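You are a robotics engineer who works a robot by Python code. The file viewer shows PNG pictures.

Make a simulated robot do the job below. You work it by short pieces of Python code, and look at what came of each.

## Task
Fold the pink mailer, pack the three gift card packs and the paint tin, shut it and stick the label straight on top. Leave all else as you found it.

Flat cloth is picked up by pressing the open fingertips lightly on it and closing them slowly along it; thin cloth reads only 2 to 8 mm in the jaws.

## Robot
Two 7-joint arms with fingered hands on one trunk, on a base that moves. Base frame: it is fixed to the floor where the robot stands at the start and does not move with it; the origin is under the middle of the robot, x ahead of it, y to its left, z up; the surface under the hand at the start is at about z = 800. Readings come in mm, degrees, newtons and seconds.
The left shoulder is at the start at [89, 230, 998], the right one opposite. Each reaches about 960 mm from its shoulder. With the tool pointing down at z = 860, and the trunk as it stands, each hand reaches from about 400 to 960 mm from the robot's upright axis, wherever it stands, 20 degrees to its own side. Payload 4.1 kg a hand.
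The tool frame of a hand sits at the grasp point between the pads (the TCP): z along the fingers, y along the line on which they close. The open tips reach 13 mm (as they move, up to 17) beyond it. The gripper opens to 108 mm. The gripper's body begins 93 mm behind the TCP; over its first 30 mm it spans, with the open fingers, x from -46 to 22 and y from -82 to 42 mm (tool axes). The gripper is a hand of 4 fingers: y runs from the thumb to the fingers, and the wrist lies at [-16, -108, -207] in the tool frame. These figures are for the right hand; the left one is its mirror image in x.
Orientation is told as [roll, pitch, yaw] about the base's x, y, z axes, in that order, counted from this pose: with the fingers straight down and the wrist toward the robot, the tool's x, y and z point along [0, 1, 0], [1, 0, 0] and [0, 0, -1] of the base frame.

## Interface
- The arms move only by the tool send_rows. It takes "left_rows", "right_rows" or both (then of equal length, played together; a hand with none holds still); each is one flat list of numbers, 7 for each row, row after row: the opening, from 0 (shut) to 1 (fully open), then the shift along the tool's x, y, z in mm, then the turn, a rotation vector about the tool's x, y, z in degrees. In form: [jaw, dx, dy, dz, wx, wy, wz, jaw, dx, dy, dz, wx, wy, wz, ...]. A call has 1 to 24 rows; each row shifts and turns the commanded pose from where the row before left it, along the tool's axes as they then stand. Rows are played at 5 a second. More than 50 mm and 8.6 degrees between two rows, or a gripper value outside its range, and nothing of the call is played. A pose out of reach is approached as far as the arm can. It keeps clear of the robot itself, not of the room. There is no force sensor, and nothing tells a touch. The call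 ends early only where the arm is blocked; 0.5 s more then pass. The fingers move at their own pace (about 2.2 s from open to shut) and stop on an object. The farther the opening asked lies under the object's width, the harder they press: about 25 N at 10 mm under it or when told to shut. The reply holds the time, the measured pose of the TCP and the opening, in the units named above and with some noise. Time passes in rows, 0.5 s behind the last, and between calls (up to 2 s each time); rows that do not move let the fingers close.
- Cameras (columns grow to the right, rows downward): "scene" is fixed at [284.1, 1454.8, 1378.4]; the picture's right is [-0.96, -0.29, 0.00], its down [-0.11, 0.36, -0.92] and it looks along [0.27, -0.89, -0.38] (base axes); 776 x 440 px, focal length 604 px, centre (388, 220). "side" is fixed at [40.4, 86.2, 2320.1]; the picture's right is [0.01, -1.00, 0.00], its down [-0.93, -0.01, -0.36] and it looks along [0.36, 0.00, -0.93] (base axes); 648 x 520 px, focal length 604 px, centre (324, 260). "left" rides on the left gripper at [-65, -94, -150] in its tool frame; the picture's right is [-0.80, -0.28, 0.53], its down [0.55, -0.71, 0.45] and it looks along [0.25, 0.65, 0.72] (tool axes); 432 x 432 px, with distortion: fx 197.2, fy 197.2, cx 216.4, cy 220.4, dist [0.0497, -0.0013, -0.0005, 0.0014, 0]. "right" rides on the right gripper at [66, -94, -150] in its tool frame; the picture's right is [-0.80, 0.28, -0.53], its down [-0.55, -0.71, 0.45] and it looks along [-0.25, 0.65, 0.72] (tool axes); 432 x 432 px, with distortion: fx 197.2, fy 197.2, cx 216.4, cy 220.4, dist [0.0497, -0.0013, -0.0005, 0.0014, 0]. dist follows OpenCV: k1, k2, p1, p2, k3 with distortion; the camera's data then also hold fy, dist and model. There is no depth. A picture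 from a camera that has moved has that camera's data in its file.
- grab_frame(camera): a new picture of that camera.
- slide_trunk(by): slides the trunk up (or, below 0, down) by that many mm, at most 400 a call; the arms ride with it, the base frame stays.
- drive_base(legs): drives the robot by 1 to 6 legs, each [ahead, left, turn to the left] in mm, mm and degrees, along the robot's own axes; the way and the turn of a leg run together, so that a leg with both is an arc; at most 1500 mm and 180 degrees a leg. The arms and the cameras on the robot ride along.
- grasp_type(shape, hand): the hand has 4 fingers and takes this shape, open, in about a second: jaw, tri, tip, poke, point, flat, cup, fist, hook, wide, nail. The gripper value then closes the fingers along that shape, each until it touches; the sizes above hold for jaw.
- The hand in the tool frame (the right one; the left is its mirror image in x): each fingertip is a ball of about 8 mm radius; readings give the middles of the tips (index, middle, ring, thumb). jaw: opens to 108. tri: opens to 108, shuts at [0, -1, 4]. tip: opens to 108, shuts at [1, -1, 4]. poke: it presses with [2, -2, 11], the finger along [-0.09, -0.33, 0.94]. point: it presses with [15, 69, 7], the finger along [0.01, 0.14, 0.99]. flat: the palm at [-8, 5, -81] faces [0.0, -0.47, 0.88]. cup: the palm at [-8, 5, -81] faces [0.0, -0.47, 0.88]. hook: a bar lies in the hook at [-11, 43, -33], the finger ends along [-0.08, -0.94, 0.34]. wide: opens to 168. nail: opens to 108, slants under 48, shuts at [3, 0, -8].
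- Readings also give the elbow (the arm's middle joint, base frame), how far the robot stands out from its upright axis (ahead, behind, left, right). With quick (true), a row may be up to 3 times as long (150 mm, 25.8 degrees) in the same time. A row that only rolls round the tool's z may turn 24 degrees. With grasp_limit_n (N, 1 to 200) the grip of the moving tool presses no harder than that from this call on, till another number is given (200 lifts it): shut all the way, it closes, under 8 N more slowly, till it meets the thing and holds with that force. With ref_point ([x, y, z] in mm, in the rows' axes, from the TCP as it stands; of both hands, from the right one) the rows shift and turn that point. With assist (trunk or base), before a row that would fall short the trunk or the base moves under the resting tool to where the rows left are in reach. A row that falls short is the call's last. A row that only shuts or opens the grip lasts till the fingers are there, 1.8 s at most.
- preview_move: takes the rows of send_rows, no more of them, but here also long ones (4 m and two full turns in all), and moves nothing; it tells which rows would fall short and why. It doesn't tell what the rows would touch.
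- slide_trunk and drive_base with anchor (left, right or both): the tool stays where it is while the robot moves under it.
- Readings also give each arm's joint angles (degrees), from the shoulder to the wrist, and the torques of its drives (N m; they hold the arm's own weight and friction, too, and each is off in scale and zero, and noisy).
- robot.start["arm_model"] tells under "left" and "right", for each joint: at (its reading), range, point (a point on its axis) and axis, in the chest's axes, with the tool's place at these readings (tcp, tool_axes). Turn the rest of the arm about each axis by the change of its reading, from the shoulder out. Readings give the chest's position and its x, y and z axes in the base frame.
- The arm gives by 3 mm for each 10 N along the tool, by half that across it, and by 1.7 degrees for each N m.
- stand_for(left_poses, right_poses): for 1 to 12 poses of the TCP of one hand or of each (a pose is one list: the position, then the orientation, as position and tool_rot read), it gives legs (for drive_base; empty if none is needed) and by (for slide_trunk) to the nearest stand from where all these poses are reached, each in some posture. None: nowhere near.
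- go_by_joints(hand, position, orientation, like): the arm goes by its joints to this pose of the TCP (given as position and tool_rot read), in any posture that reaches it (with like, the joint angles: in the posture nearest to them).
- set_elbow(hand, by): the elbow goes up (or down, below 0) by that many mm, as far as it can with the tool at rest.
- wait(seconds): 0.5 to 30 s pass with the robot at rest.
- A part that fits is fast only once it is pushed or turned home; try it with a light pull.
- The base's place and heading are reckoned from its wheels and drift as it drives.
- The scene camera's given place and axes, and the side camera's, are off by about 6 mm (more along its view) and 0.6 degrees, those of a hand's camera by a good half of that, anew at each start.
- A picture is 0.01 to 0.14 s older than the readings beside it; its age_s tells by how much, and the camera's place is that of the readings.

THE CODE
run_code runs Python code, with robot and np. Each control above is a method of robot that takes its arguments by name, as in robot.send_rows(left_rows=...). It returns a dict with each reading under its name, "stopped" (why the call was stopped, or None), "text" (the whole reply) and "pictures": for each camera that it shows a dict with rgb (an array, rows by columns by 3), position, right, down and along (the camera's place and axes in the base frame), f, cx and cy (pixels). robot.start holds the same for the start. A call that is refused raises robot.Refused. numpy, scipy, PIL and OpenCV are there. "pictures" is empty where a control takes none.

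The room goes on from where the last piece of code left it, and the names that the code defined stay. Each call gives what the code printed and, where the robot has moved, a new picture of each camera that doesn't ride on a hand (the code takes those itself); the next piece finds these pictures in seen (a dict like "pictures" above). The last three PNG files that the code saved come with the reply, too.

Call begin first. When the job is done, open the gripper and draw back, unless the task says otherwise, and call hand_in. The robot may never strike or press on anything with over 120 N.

Request:
begin()

```text
The code runs in /workdir/runs/start0.
time: 0.0
left_position: [663.4, -117.9, 1021.0]
left_tool_rot: [0.2, 0.1, 0.0]
left_gripper_width: 107.4
left_shape: jaw
left_fingertips: [[-9.1, 61.8, 3.4], [11.1, 62.0, 4.2], [28.1, 62.1, 0.2], [6.8, -61.1, 1.2]]
left_joint angles: [116.5, 25.9, -75.0, 61.4, -98.0, 85.1, -119.0]
left_joint torques: [27.38, 11.42, 8.55, -2.69, 0.1, -0.14, 0.21]
left_elbow: [428.5, 203.4, 1178.8]
right_position: [481.3, -507.2, 942.8]
right_tool_rot: [0.0, 0.0, 0.0]
right_gripper_width: 107.6
right_shape: jaw
right_fingertips: [[9.9, 61.0, 4.6], [-10.3, 62.4, 4.8], [-28.6, 62.1, 1.0], [-7.1, -61.0, 1.9]]
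right_joint angles: [-0.2, 87.8, 32.5, 124.6, 85.8, -87.0, 33.4]
right_joint torques: [8.32, 18.2, 9.5, -2.18, -1.03, 0.53, -0.03]
right_elbow: [96.8, -623.0, 973.9]
trunk travel left (down, up): [-475.0, 465.0]
robot x, y, heading: [-0.2, -3.5, 0.0]
stands out: [746.0, 289.0, 301.0, 696.0]
chest position: [3.2, -2.2, 968.8]
chest axes: [[1.0, 0.0, -0.0035], [0.0, 1.0, 0.0024], [0.0035, -0.0024, 1.0]]
at 0 s; pictures: scene, side
```

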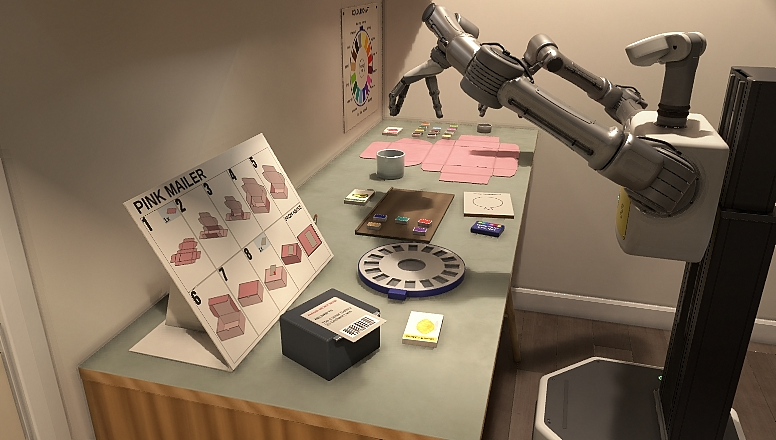

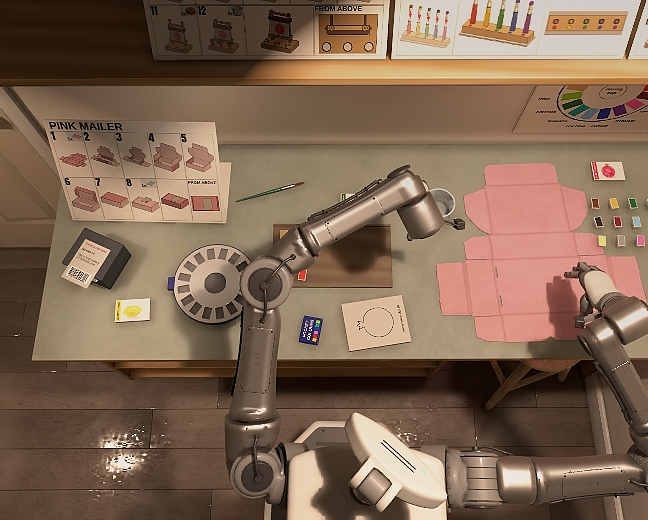

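```python
from PIL import Image
import cv2, json
print(robot.start.keys())
def save(rgb,name,scale=1,box=None):
    im=Image.fromarray(np.asarray(rgb).astype(np.uint8))
    if box: im=im.crop(box)
    if scale!=1: im=im.resize((int(im.width*scale),int(im.height*scale)),Image.LANCZOS)
    im.save(name)
P=robot.start['pictures']
print({k:(v.keys()) for k,v in P.items()})
save(P['scene']['rgb'],'a.png',4,(110,120,350,380))
save(P['side']['rgb'],'b.png',5,(35,110,245,235))
l=robot.grab_frame(camera='left'); r=robot.grab_frame(camera='right')
print(l.keys(), l['text'])
im=np.hstack([l['pictures']['left']['rgb'],r['pictures']['right']['rgb']])
save(im,'c.png',2)
print(robot.start['arm_model'])
```

```text
dict_keys(['stopped', 'text', 'time', 'left_position', 'left_tool_rot', 'left_gripper_width', 'left_shape', 'left_fingertips', 'left_joint angles', 'left_joint torques', 'left_elbow', 'right_position', 'right_tool_rot', 'right_gripper_width', 'right_shape', 'right_fingertips', 'right_joint angles', 'right_joint torques', 'right_elbow', 'trunk travel left (down, up)', 'robot x, y, heading', 'stands out', 'chest position', 'chest axes', 'pictures', 'arm_model'])
{'scene': dict_keys(['position', 'right', 'down', 'along', 'f', 'cx', 'cy', 'age_s', 'rgb']), 'right': dict_keys(['position', 'right', 'down', 'along', 'f', 'cx', 'cy', 'fy', 'dist', 'model', 'age_s', 'rgb']), 'left': dict_keys(['position', 'right', 'down', 'along', 'f', 'cx', 'cy', 'fy', 'dist', 'model', 'age_s', 'rgb']), 'side': dict_keys(['position', 'right', 'down', 'along', 'f', 'cx', 'cy', 'age_s', 'rgb'])}
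dict_keys(['stopped', 'text', 'taken', 'pictures']) taken
{'left': {'at': [116.51, 25.89, -75.01, 61.39, -97.98, 85.07, -119.0], 'range': [[-66.0, 170.0], [-23.0, 147.0], [-147.0, 147.0], [2.0, 144.0], [-164.0, 164.0], [-115.0, 115.0], [-172.0, 172.0]], 'point': [[66.6, 168.0, 0.1], [86.0, 232.4, 30.1], [187.4, 234.2, 84.0], [424.5, 206.7, 209.9], [494.8, 130.3, 246.9], [547.4, -96.9, 263.6], [580.8, -97.0, 219.9]], 'axis': [[0.001, -0.9561, -0.2932], [-0.4494, -0.2624, 0.854], [-0.8829, -0.0153, -0.4693], [0.4693, 0.0039, -0.883], [-0.4362, 0.8705, -0.228], [0.6952, 0.4869, 0.5288], [-0.6067, 0.003, 0.7949]], 'slides': [False, False, False, False, False, False, False], 'tcp': [656.9, -113.9, 57.4], 'tool_axes': [[-0.0001, 1.0, -0.0038], [1.0, 0.0001, 0.0061], [0.0061, -0.0038, -1.0]]}, 'right': {'at': [-0.2, 87.84, 32.5, 124.58, 85.8, -87.02, 33.36], 'range': [[-66.0, 170.0], [-23.0, 147.0], [-147.0, 147.0], [2.0, 144.0], [-164.0, 164.0], [-115.0, 115.0], [-172.0, 172.0]], 'point': [[66.6, -163.3, 0.9], [66.5, -236.9, 1.1], [66.4, -351.7, -2.9], [92.7, -620.1, 4.5], [181.2, -588.3, 62.1], [365.7, -518.9, 187.8], [399.0, -519.1, 144.1]], 'axis': [[-0.001, -0.9546, 0.2979], [-1.0, 0.001, -0.0002], [-0.001, -0.9994, -0.0353], [-0.5375, -0.0292, 0.8427], [0.6948, 0.5509, 0.4623], [0.4371, -0.8339, 0.3369], [0.6065, -0.0033, -0.7951]], 'slides': [False, False, False, False, False, False, False], 'tcp': [475.1, -503.6, -18.6], 'tool_axes': [[0.0002, 1.0, -0.004], [1.0, -0.0001, 0.0059], [0.0059, -0.004, -1.0]]}}
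at 0 s; pictures: a.png, b.png, c.png
```

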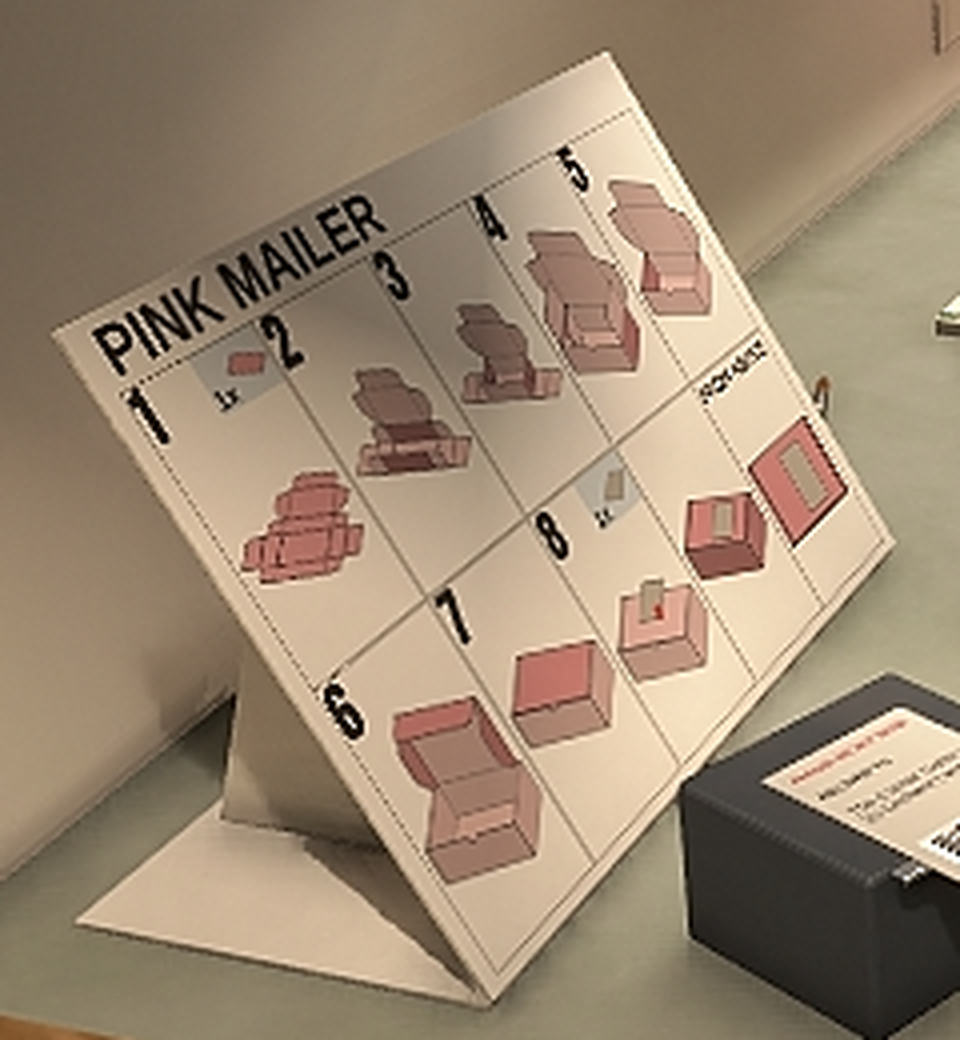

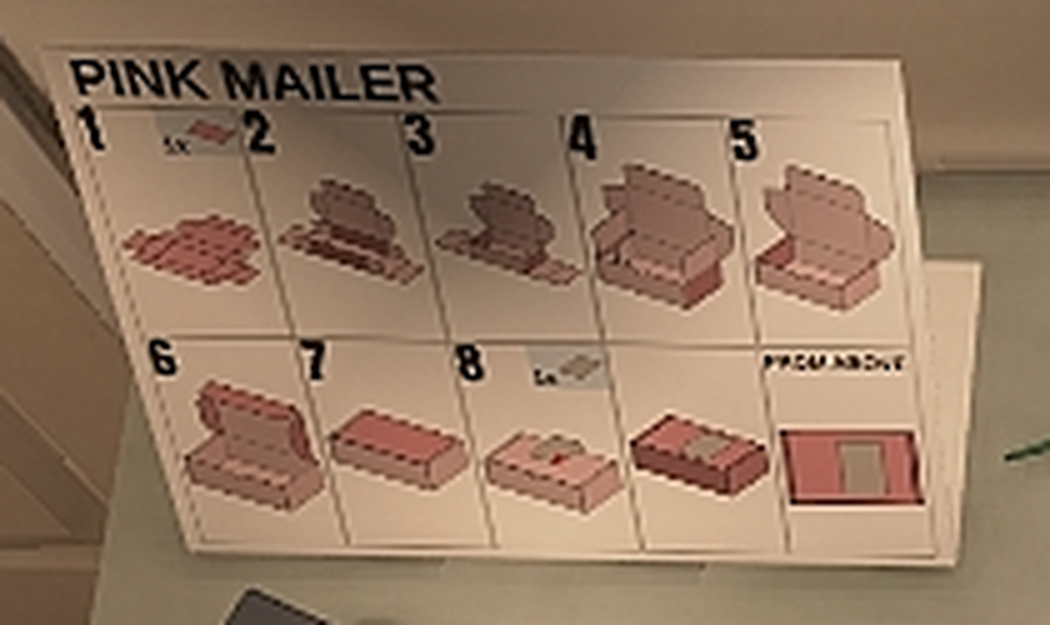

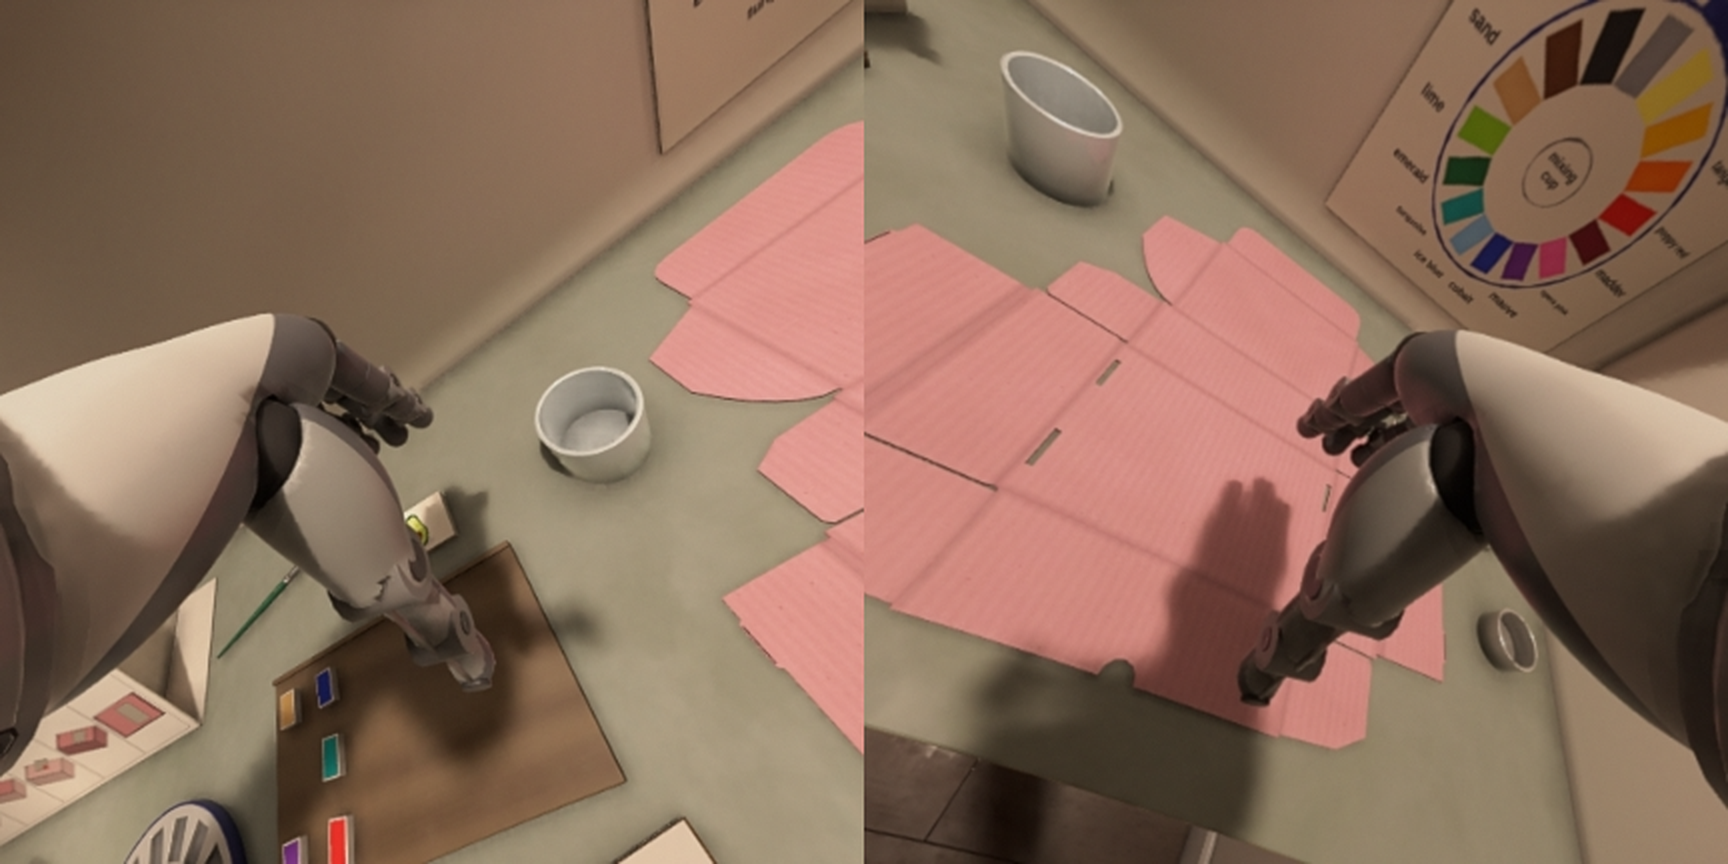

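```python
from scipy.spatial.transform import Rotation as Rot, Slerp
R0=np.array([[0,1,0],[1,0,0],[0,0,-1.]]).T
def rpy2R(rpy): return Rot.from_euler('xyz',rpy,degrees=True).as_matrix()@R0
def R2rpy(R): return Rot.from_matrix(R@R0.T).as_euler('xyz',degrees=True)
def ray(cam,u,v):
    if 'dist' in cam and cam.get('dist') is not None:
        K=np.array([[cam['f'],0,cam['cx']],[0,cam['fy'],cam['cy']],[0,0,1]])
        x,y=cv2.undistortPoints(np.array([[[u,v]]],float),K,np.array(cam['dist'],float))[0,0]
    else:
        x=(u-cam['cx'])/cam['f']; y=(v-cam['cy'])/cam['f']
    d=np.array(cam['along'])+x*np.array(cam['right'])+y*np.array(cam['down'])
    return np.array(cam['position'],float), d/np.linalg.norm(d)
def onz(cam,u,v,z=800):
    o,d=ray(cam,u,v); return o+d*(z-o[2])/d[2]
def proj(cam,p):
    p=np.asarray(p,float); q=p-np.array(cam['position'])
    Z=q@np.array(cam['along']); x=q@np.array(cam['right'])/Z; y=q@np.array(cam['down'])/Z
    if 'dist' in cam and cam.get('dist') is not None:
        k1,k2,p1,p2,k3=cam['dist']; r2=x*x+y*y; s=1+k1*r2+k2*r2*r2+k3*r2**3
        x,y=x*s+2*p1*x*y+p2*(r2+2*x*x), y*s+p1*(r2+2*y*y)+2*p2*x*y
        return np.stack([cam['cx']+cam['f']*x,cam['cy']+cam['fy']*y],-1)
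    return np.stack([cam['cx']+cam['f']*x,cam['cy']+cam['f']*y],-1)
def tri(obs):
    A=np.zeros((3,3));b=np.zeros(3)
    for cam,u,v in obs:
        o,d=ray(cam,u,v); M=np.eye(3)-np.outer(d,d); A+=M;b+=M@o
    p=np.linalg.solve(A,b)
    return p,[np.round(proj(c,p)-[u,v],1) for c,u,v in obs]
def ortho(cam,x0,x1,y0,y1,z=800,s=2.0,grid=50):
    # top-down: image up = +x, image left = +y
    H=int((x1-x0)*s);W=int((y1-y0)*s)
    X=x1-(np.arange(H)+.5)/s; Y=y1-(np.arange(W)+.5)/s
    XX,YY=np.meshgrid(X,Y,indexing='ij')
    Pn=np.stack([XX,YY,np.full_like(XX,z)],-1)
    uv=proj(cam,Pn).astype(np.float32)
    Z=(Pn-np.array(cam['position']))@np.array(cam['along'])
    q=Pn-np.array(cam['position']); cs=Z/np.linalg.norm(q,axis=-1)
    im=cv2.remap(np.asarray(cam['rgb']).astype(np.uint8),uv[...,0],uv[...,1],cv2.INTER_CUBIC)
    im[cs<0.4]=0
    if grid:
        ov=im.copy()
        for x in range(int(np.ceil(x0/grid))*grid,int(x1)+1,grid):
            r=int((x1-x)*s); cv2.line(ov,(0,r),(W,r),(0,255,255),1); cv2.putText(im,str(x),(2,r-2),0,0.45,(255,255,0),1);cv2.putText(ov,str(x),(2,r-2),0,0.45,(255,255,0),1)
        for y in range(int(np.ceil(y0/grid))*grid,int(y1)+1,grid):
            c=int((y1-y)*s); cv2.line(ov,(c,0),(c,H),(0,255,255),1); cv2.putText(im,str(y),(c+2,12),0,0.45,(255,255,0),1);cv2.putText(ov,str(y),(c+2,12),0,0.45,(255,255,0),1)
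        im=cv2.addWeighted(im,0.7,ov,0.3,0)
    return im
np.set_printoptions(precision=1,suppress=True)
save(ortho(P['side'],300,950,-800,900,s=1.1,grid=100),'a.png')
save(ortho(P['right'],330,900,-800,-100,s=2),'b.png')
save(P['scene']['rgb'],'c.png',6,(330,110,550,250))
```

```text
at 0 s; pictures: a.png, b.png, c.png
```

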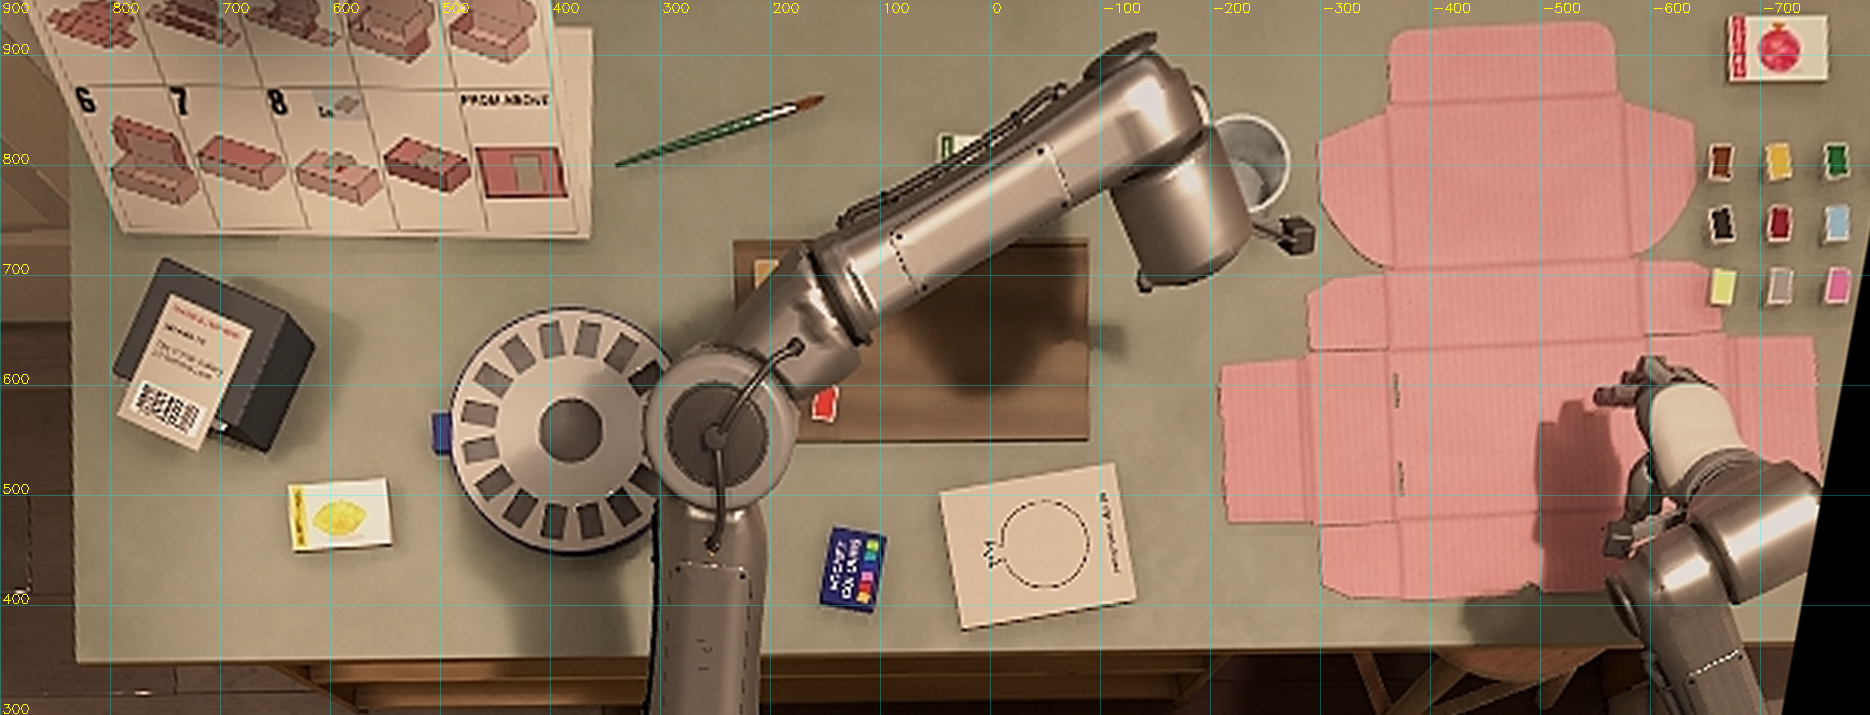

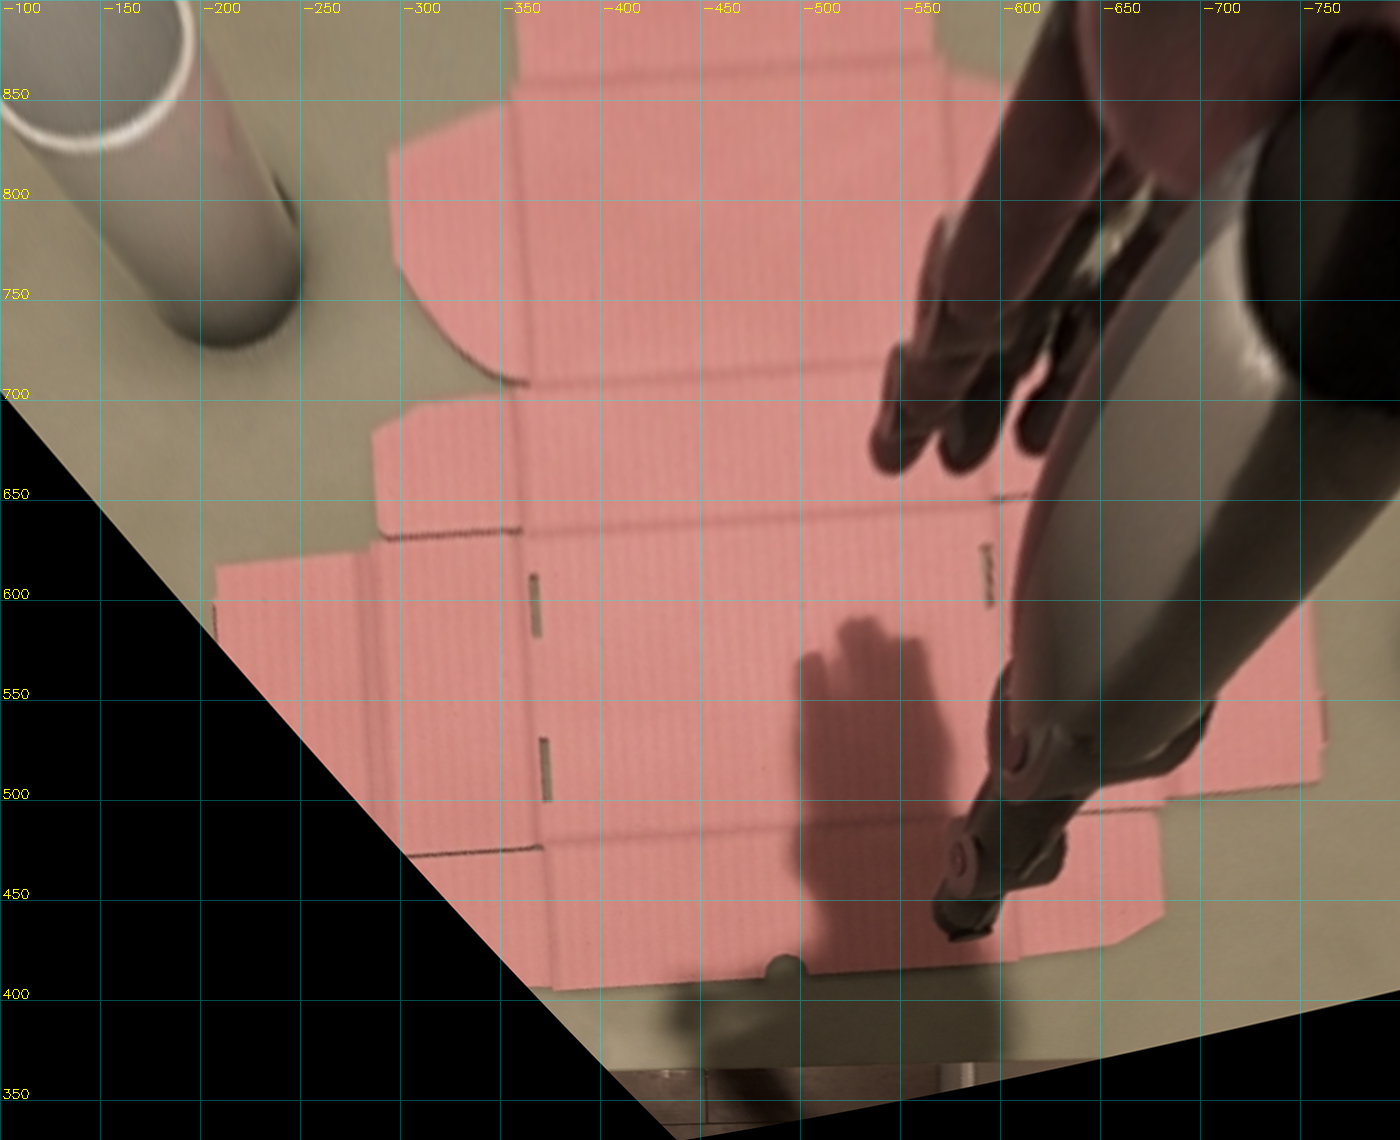

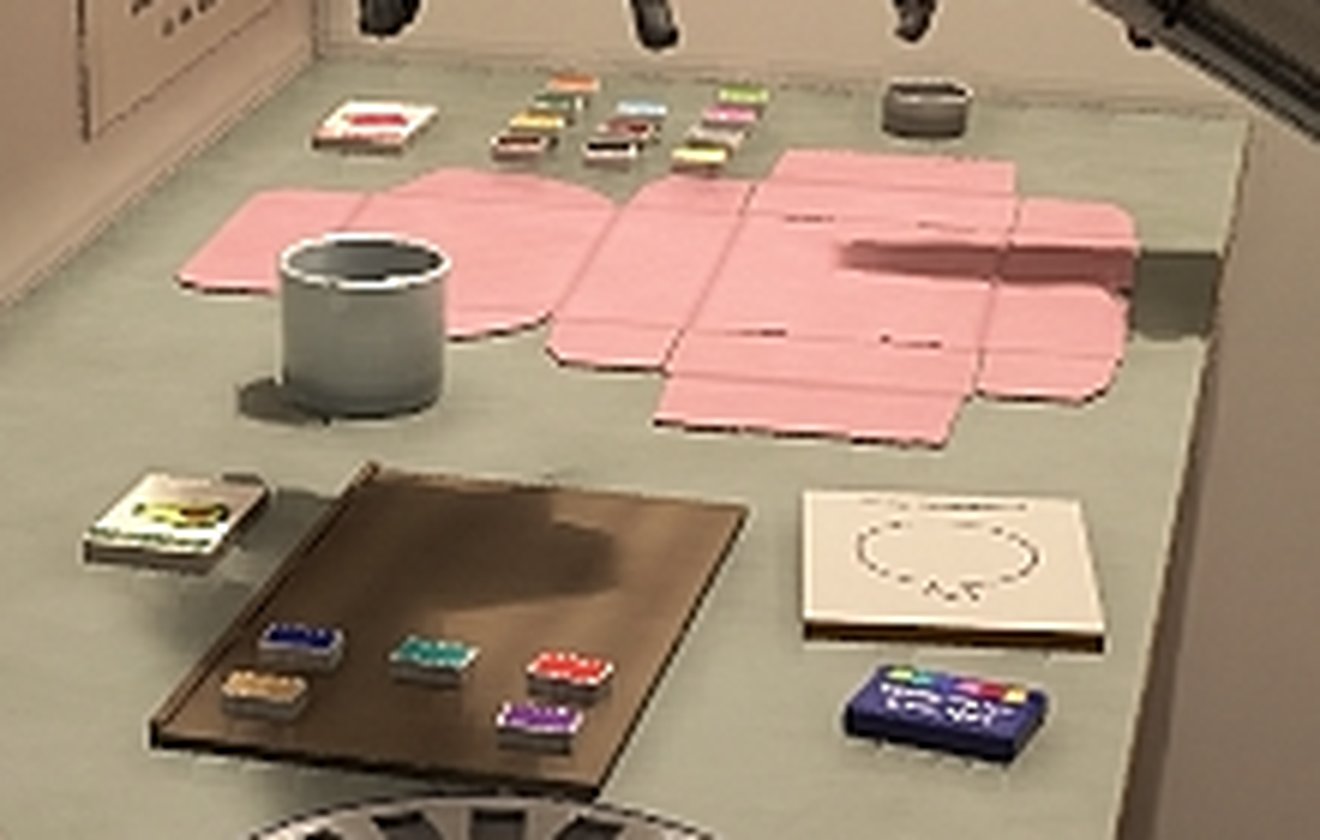

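```python
S=P['side'];C=P['scene']
for uv in [(591,370),(609,490),(596,400)]: print('floor',onz(S,*uv,0))
for uv in [(383,120),(538,127),(490,440),(80,368)]: print('table',onz(C,*uv,800))
for uv in [(520,312),(670,328)]: print('floor scene',onz(C,*uv,0))
save(S['rgb'],'a.png',4,(240,330,648,520))
save(C['rgb'],'b.png',3,(450,0,776,440))
import inspect
print([m for m in dir(robot) if not m.startswith('_')])
```

```text
floor [ 488.5 -936.5    0. ]
floor [  57.4 -936.3    0. ]
floor [ 375.1 -938.3    0. ]
table [1031.4 -948.   800. ]
table [  397.5 -1009.8   800. ]
table [337.2 807.8 800. ]
table [978.5 835.8 800. ]
floor scene [ 394.  -908.9    0. ]
floor scene [-218.8 -959.7    0. ]
['Refused', 'start']
at 0 s; pictures: a.png, b.png
```

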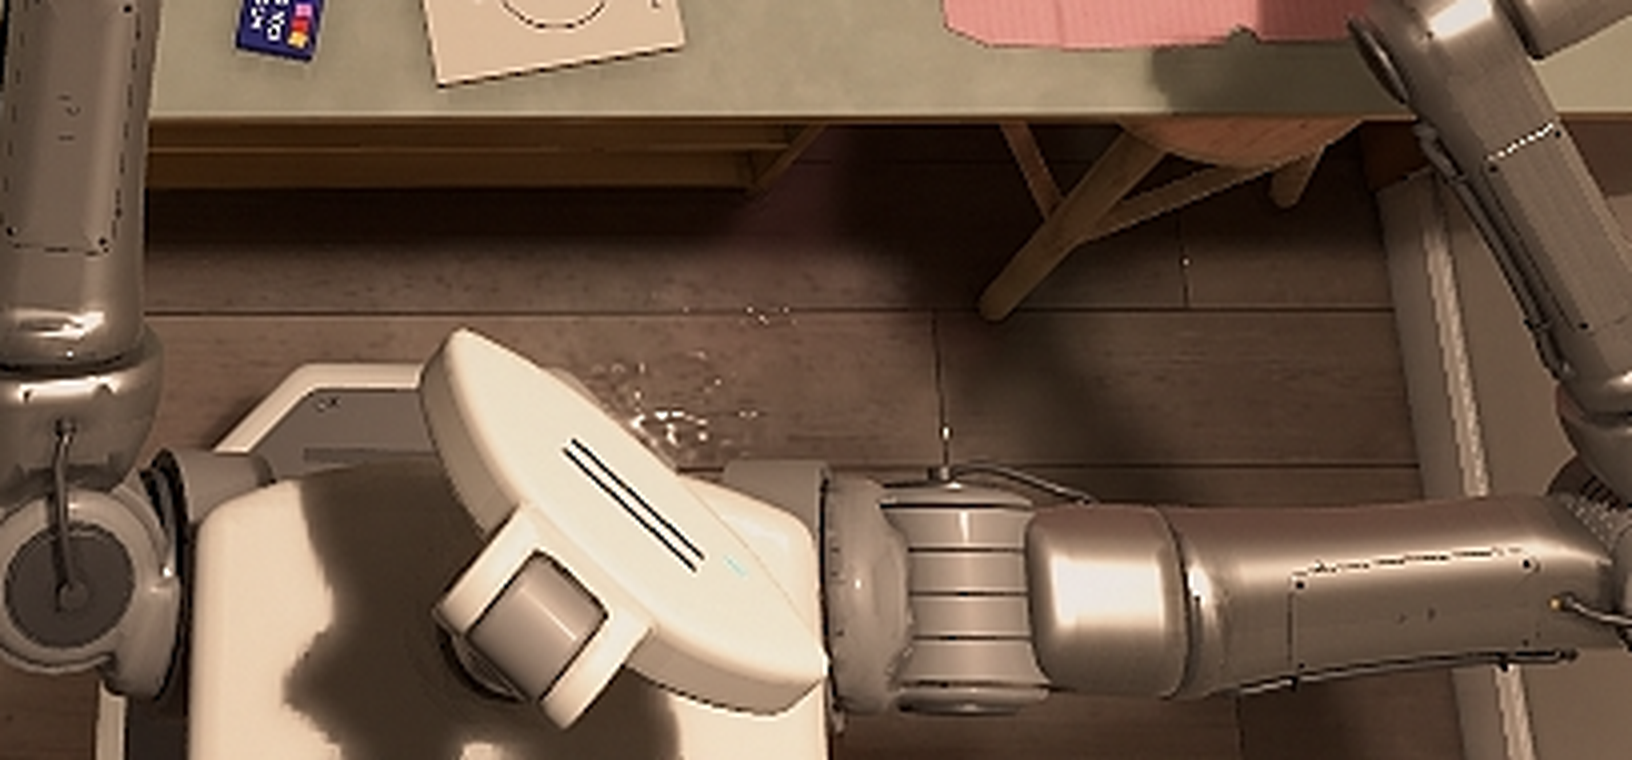

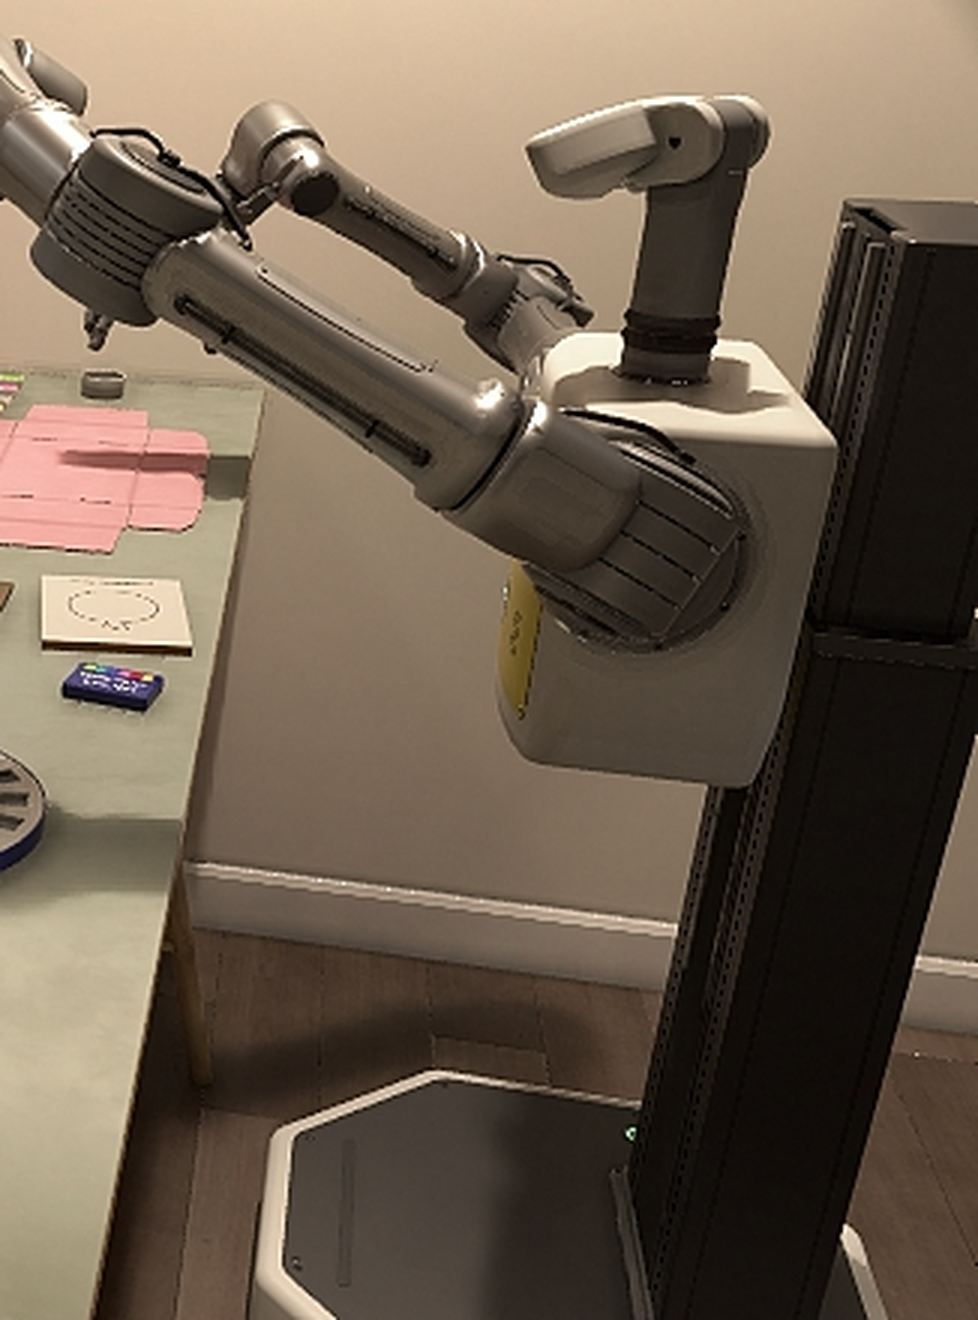

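```python
ST=dict(robot.start)
CMD={h:[np.array(ST[h+'_position'],float),rpy2R(ST[h+'_tool_rot']),1.0] for h in ('left','right')}
def upd(r):
    for k,v in r.items():
        if k!='pictures': ST[k]=v
    return r
def meas(h): return np.array(ST[h+'_position'],float),rpy2R(ST[h+'_tool_rot'])
def sync(h=None):
    for hh in ([h] if h else ['left','right']):
        p,R=meas(hh); CMD[hh][0]=p; CMD[hh][1]=R
def show(hs=('left','right')):
    for h in hs:
        print(h,ST[h+'_position'],ST[h+'_tool_rot'],'w',ST[h+'_gripper_width'],'err',np.array(ST[h+'_position'])-CMD[h][0],'elb',ST[h+'_elbow'],'q',ST[h+'_joint angles'])
    print('t',ST['time'],'stopped',ST['stopped'],'base',ST['robot x, y, heading'],'chest',ST['chest position'],'out',ST['stands out'])
def toR(o):
    o=np.asarray(o,float); return o if o.shape==(3,3) else rpy2R(o)
def interp(a,b,n):
    rv=Rot.from_matrix(a[1].T@b[1]).as_rotvec()
    return [[a[0]+(b[0]-a[0])*(i+1)/n, a[1]@Rot.from_rotvec(rv*(i+1)/n).as_matrix(), b[2]] for i in range(n)]
def nsteps(a,b,mm,dg):
    return max(1,int(np.ceil(np.linalg.norm(b[0]-a[0])/mm-1e-6)),int(np.ceil(np.degrees(Rot.from_matrix(a[1].T@b[1]).magnitude())/dg-1e-6)))
def rows_of(a,path):
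    out=[]
    for b in path:
        d=a[1].T@(b[0]-a[0]); w=np.degrees(Rot.from_matrix(a[1].T@b[1]).as_rotvec())
        out+=[float(b[2])]+[float(x) for x in d]+[float(x) for x in w]; a=b
    return out
def tgt(h,p=None,o=None,j=None,d=None,base=None):
    c=base or CMD[h]
    pp=c[0].copy() if p is None else np.array(p,float)
    if d is not None: pp=pp+np.array(d,float)
    return [pp, c[1].copy() if o is None else toR(o), c[2] if j is None else j]
def play(paths,verbose=True,**kw):
    n=max(len(v) for v in paths.values())
    paths={h:list(v)+[v[-1]]*(n-len(v)) for h,v in paths.items()}
    for i in range(0,n,24):
        args={h+'_rows':rows_of(CMD[h],v[i:i+24]) for h,v in paths.items()}
        r=upd(robot.send_rows(**args,**kw))
        for h,v in paths.items(): CMD[h]=[x.copy() if hasattr(x,'copy') else x for x in v[i:i+24][-1]]
        if r['stopped']:
            print('STOPPED',r['stopped']); 
            for h in paths: sync(h)
            return False
    return True
def go(L=None,R=None,mm=35,dg=7,hold=0,**kw):
    T={h:t for h,t in (('left',L),('right',R)) if t is not None}
    n=max(nsteps(CMD[h],t,mm,dg) for h,t in T.items())
    return play({h:interp(CMD[h],t,n)+[t]*hold for h,t in T.items()},**kw)
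def mv(h,p=None,o=None,j=None,d=None,**kw):
    t=tgt(h,p,o,j,d)
    return go(L=t,**kw) if h=='left' else go(R=t,**kw)
def prev(h,ts):
    r=robot.preview_move(**{h+'_rows':rows_of(CMD[h],ts)}); return r['text']
def grab(c):
    r=robot.grab_frame(camera=c); return r['pictures'][c]
print(prev('left',[tgt('left',[600,200,1080],[0,0,0]),tgt('left',[600,480,1050],[0,-15,0])]))
print(onz(S,488,408,0), onz(S,330,422,150))
```

```text
every row is in reach
left fingertips at the last pose, as now bent (base frame): [[659.0, 471.0, 1060.0], [660.0, 490.0, 1060.0], [659.0, 508.0, 1064.0], [541.0, 487.0, 1030.0]]
[ 342.  -527.8    0. ] [270.   67.1 150. ]
at 0 s; pictures: scene, side
```

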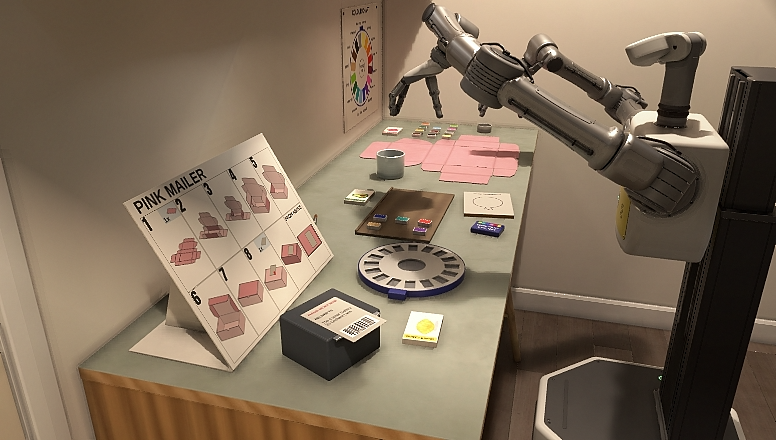

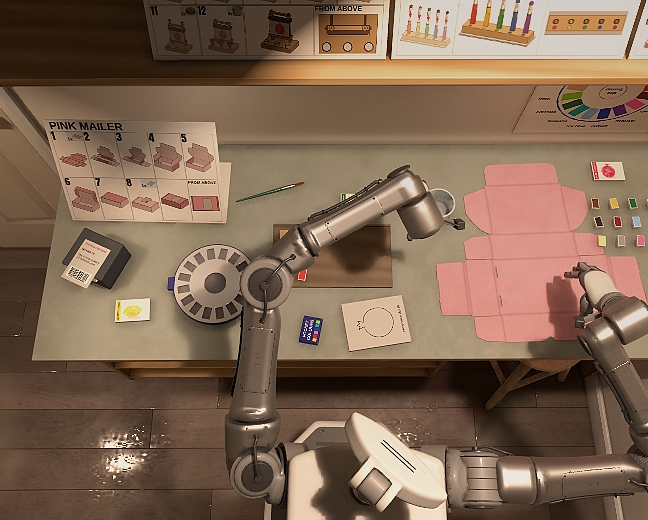

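```python
mv('left',[600,200,1060],[0,0,0]); mv('left',[620,500,1000],[0,-10,0]); show()
l=grab('left'); save(l['rgb'],'a.png',3)
```

```text
left [618.9, 504.3, 996.2] [-0.2, -10.0, -0.2] w 107.4 err [-1.1  4.3 -3.8] elb [165.2, 591.2, 1100.8] q [83.3, 101.4, -67.9, 87.0, -79.6, 57.1, -172.1]
right [481.5, -506.3, 943.5] [-0.1, 0.0, 0.0] w 107.6 err [0.2 0.9 0.7] elb [96.8, -619.0, 969.8] q [-0.2, 87.8, 32.3, 124.2, 85.9, -86.9, 33.1]
t 5.4 stopped None base [-0.2, -3.5, 0.0] chest [2.9, 0.7, 968.5] out [696.0, 289.0, 669.0, 694.0]
at 5 s; pictures: scene, side, a.png
```

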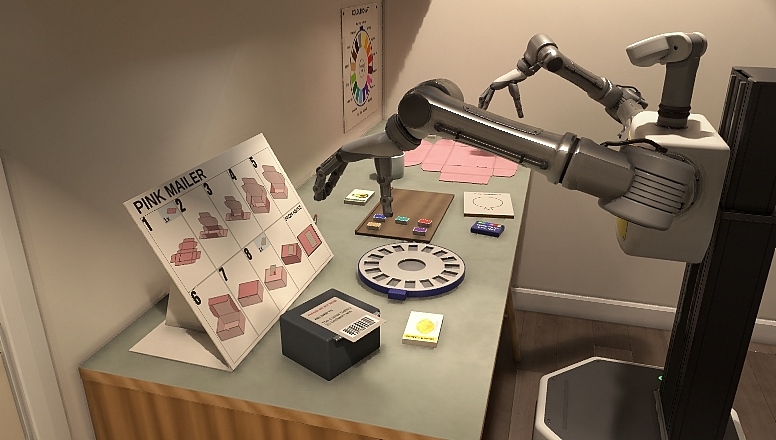

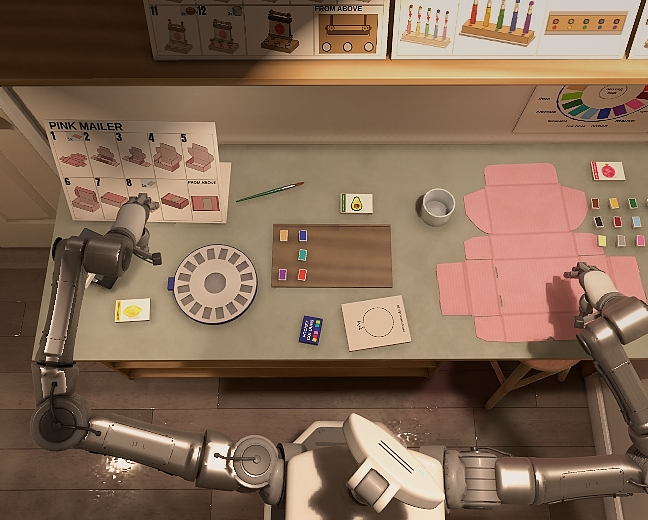

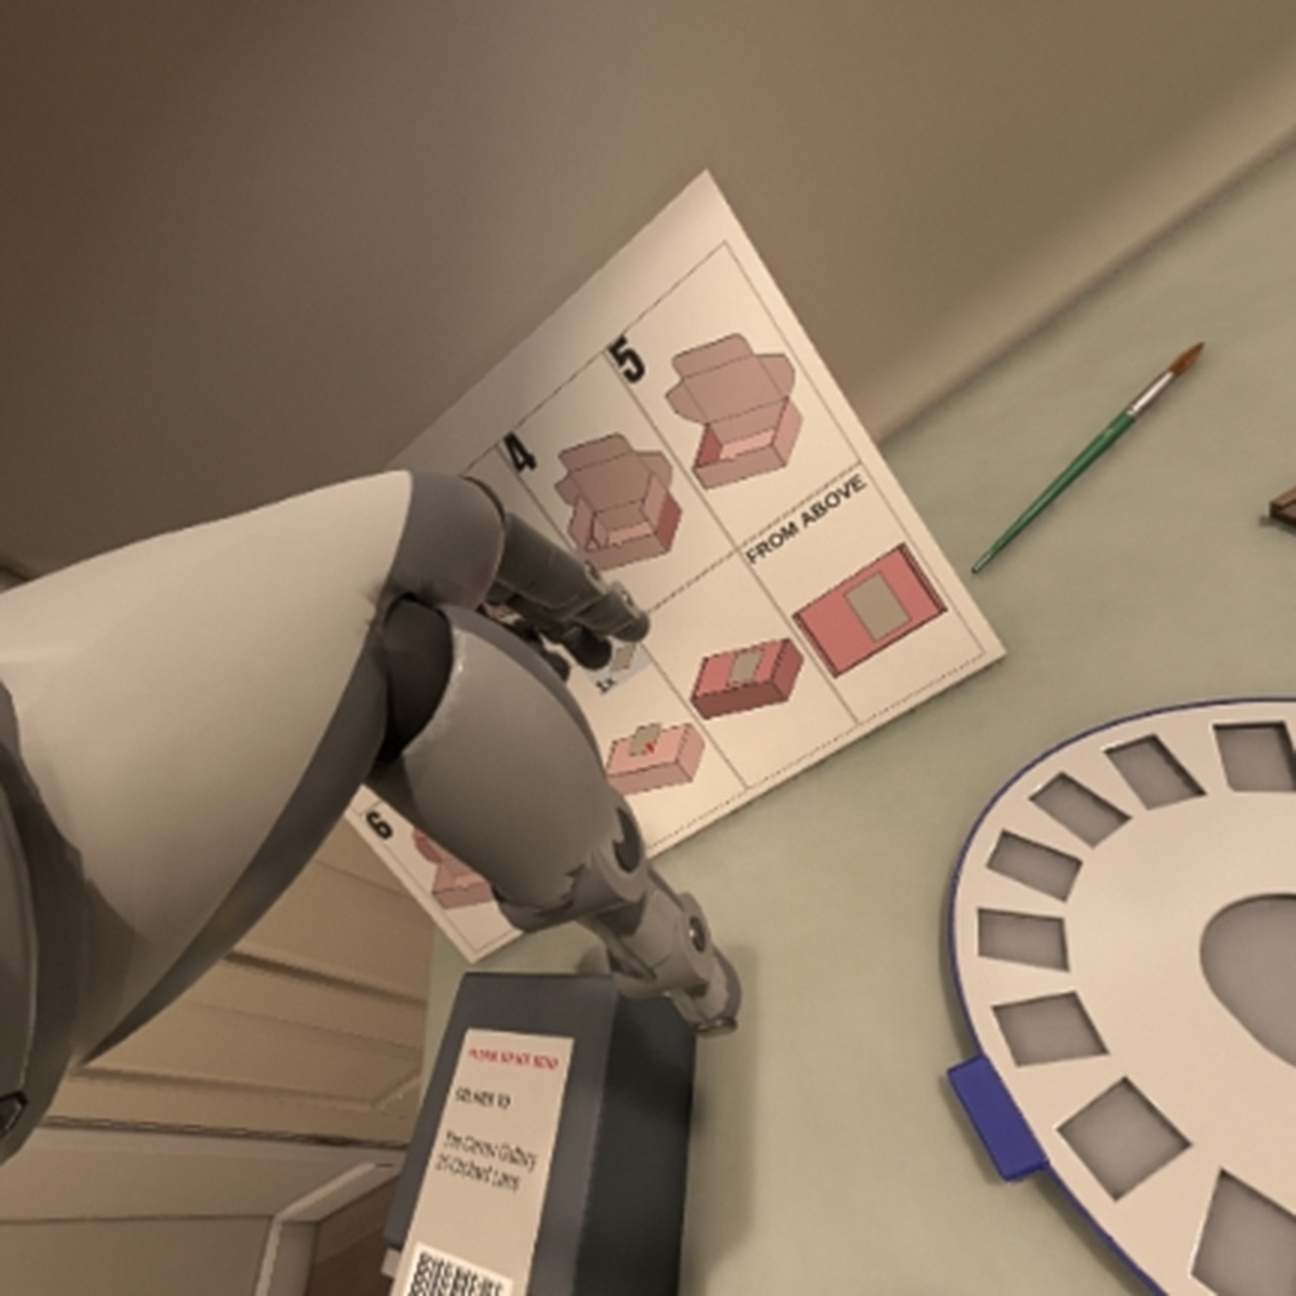

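```python
AM=robot.start['arm_model']
def fk_chest(h,q):
    m=AM[h]; R=np.eye(3); t=np.zeros(3); pts=[]; axs=[]
    for i in range(7):
        a=np.array(m['axis'][i]); a=a/np.linalg.norm(a); p=np.array(m['point'][i])
        pts.append(R@p+t); axs.append(R@a)
        Ri=Rot.from_rotvec(a*np.radians(q[i]-m['at'][i])).as_matrix()
        t=R@(p-Ri@p)+t; R=R@Ri
    return R@np.array(m['tcp'])+t, R@np.array(m['tool_axes']).T, np.array(pts), np.array(axs)
def chest(): return np.array(ST['chest position']),np.array(ST['chest axes']).T
def fk(h,q,ch=None):
    c,A=ch or chest(); p,R,pts,axs=fk_chest(h,q)
    return c+A@p, A@R, pts@A.T+c, axs@A.T
for h in ('left','right'):
    p,R,pts,axs=fk(h,ST[h+'_joint angles']); print(h,p,R2rpy(R),ST[h+'_position'],ST[h+'_tool_rot']); print(pts)
    p,R,pts,axs=fk_chest(h,[0]*7); print(p,'\n',np.round(R,2).tolist(),'\n',pts,np.round(axs,2).tolist())
mv('left',[600,640,1020],[0,-10,20]); show()
l=grab('left'); save(l['rgb'],'a.png',3)
```

```text
left [616.1 506.2 998.9] [ -0.3 -10.2  -0.1] [618.9, 504.3, 996.2] [-0.2, -10.0, -0.2]
[[  69.5  168.7  968.4]
 [  91.2  236.7  986.6]
 [ 102.6  346.3 1018.8]
 [ 159.7  596.9 1101.1]
 [ 263.   614.9 1135.1]
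 [ 472.9  524.  1183.3]
 [ 513.3  523.7 1145.9]]
[  31.9  288.3 -943.7] 
 [[0.0, 0.8, -0.6], [1.0, -0.0, -0.0], [-0.0, -0.6, -0.8]] 
 [[  66.6  168.     0.1]
 [  66.6  241.6   -0.1]
 [  67.   241.4 -115. ]
 [  99.5  240.8 -382.9]
 [  68.4  240.5 -488.6]
 [  69.2  305.2 -713.2]
 [  69.4  305.  -768.2]] [[0.0, -0.96, -0.29], [1.0, -0.0, 0.0], [-0.0, 0.0, 1.0], [-0.0, -1.0, 0.0], [-0.0, 0.0, 1.0], [-0.0, -1.0, 0.0], [-0.0, 0.0, 1.0]]
right [ 478.6 -504.5  947.5] [-0. -0. -0.] [481.5, -506.3, 943.5] [-0.1, 0.0, 0.0]
[[  69.5 -162.6  969.3]
 [  69.4 -236.2  969.5]
 [  69.3 -351.   965.5]
 [  95.6 -619.4  972.6]
 [ 184.6 -588.3 1029.8]
 [ 370.4 -520.5 1154.5]
 [ 403.4 -520.5 1110.6]]
[  31.5 -288.2 -942.3] 
 [[0.0, 0.8, -0.6], [1.0, -0.0, -0.0], [-0.0, -0.6, -0.8]] 
 [[  66.6 -163.3    0.9]
 [  66.6 -236.9    1.1]
 [  67.  -237.2 -113.8]
 [  99.4 -237.8 -381.6]
 [  68.1 -238.1 -487.4]
 [  68.9 -303.8 -711.7]
 [  69.1 -303.9 -766.7]] [[-0.0, -0.95, 0.3], [-1.0, -0.0, -0.0], [0.0, -0.0, -1.0], [-0.0, -1.0, 0.0], [0.0, -0.0, -1.0], [0.0, -1.0, 0.0], [0.0, -0.0, -1.0]]
left [601.1, 639.6, 1020.5] [-0.4, -9.9, 19.9] w 107.4 err [ 1.1 -0.4  0.5] elb [142.0, 593.8, 1108.7] q [88.0, 104.2, -72.6, 73.9, -85.6, 61.9, -168.1]
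right [481.3, -506.3, 943.6] [-0.1, 0.0, 0.0] w 107.6 err [0.  0.9 0.8] elb [96.8, -619.0, 969.8] q [-0.1, 87.9, 32.3, 124.2, 85.9, -86.9, 33.1]
t 6.9 stopped None base [-0.2, -3.5, 0.0] chest [2.7, 0.7, 968.1] out [673.0, 289.0, 721.0, 693.0]
at 7 s; pictures: scene, side, a.png
```

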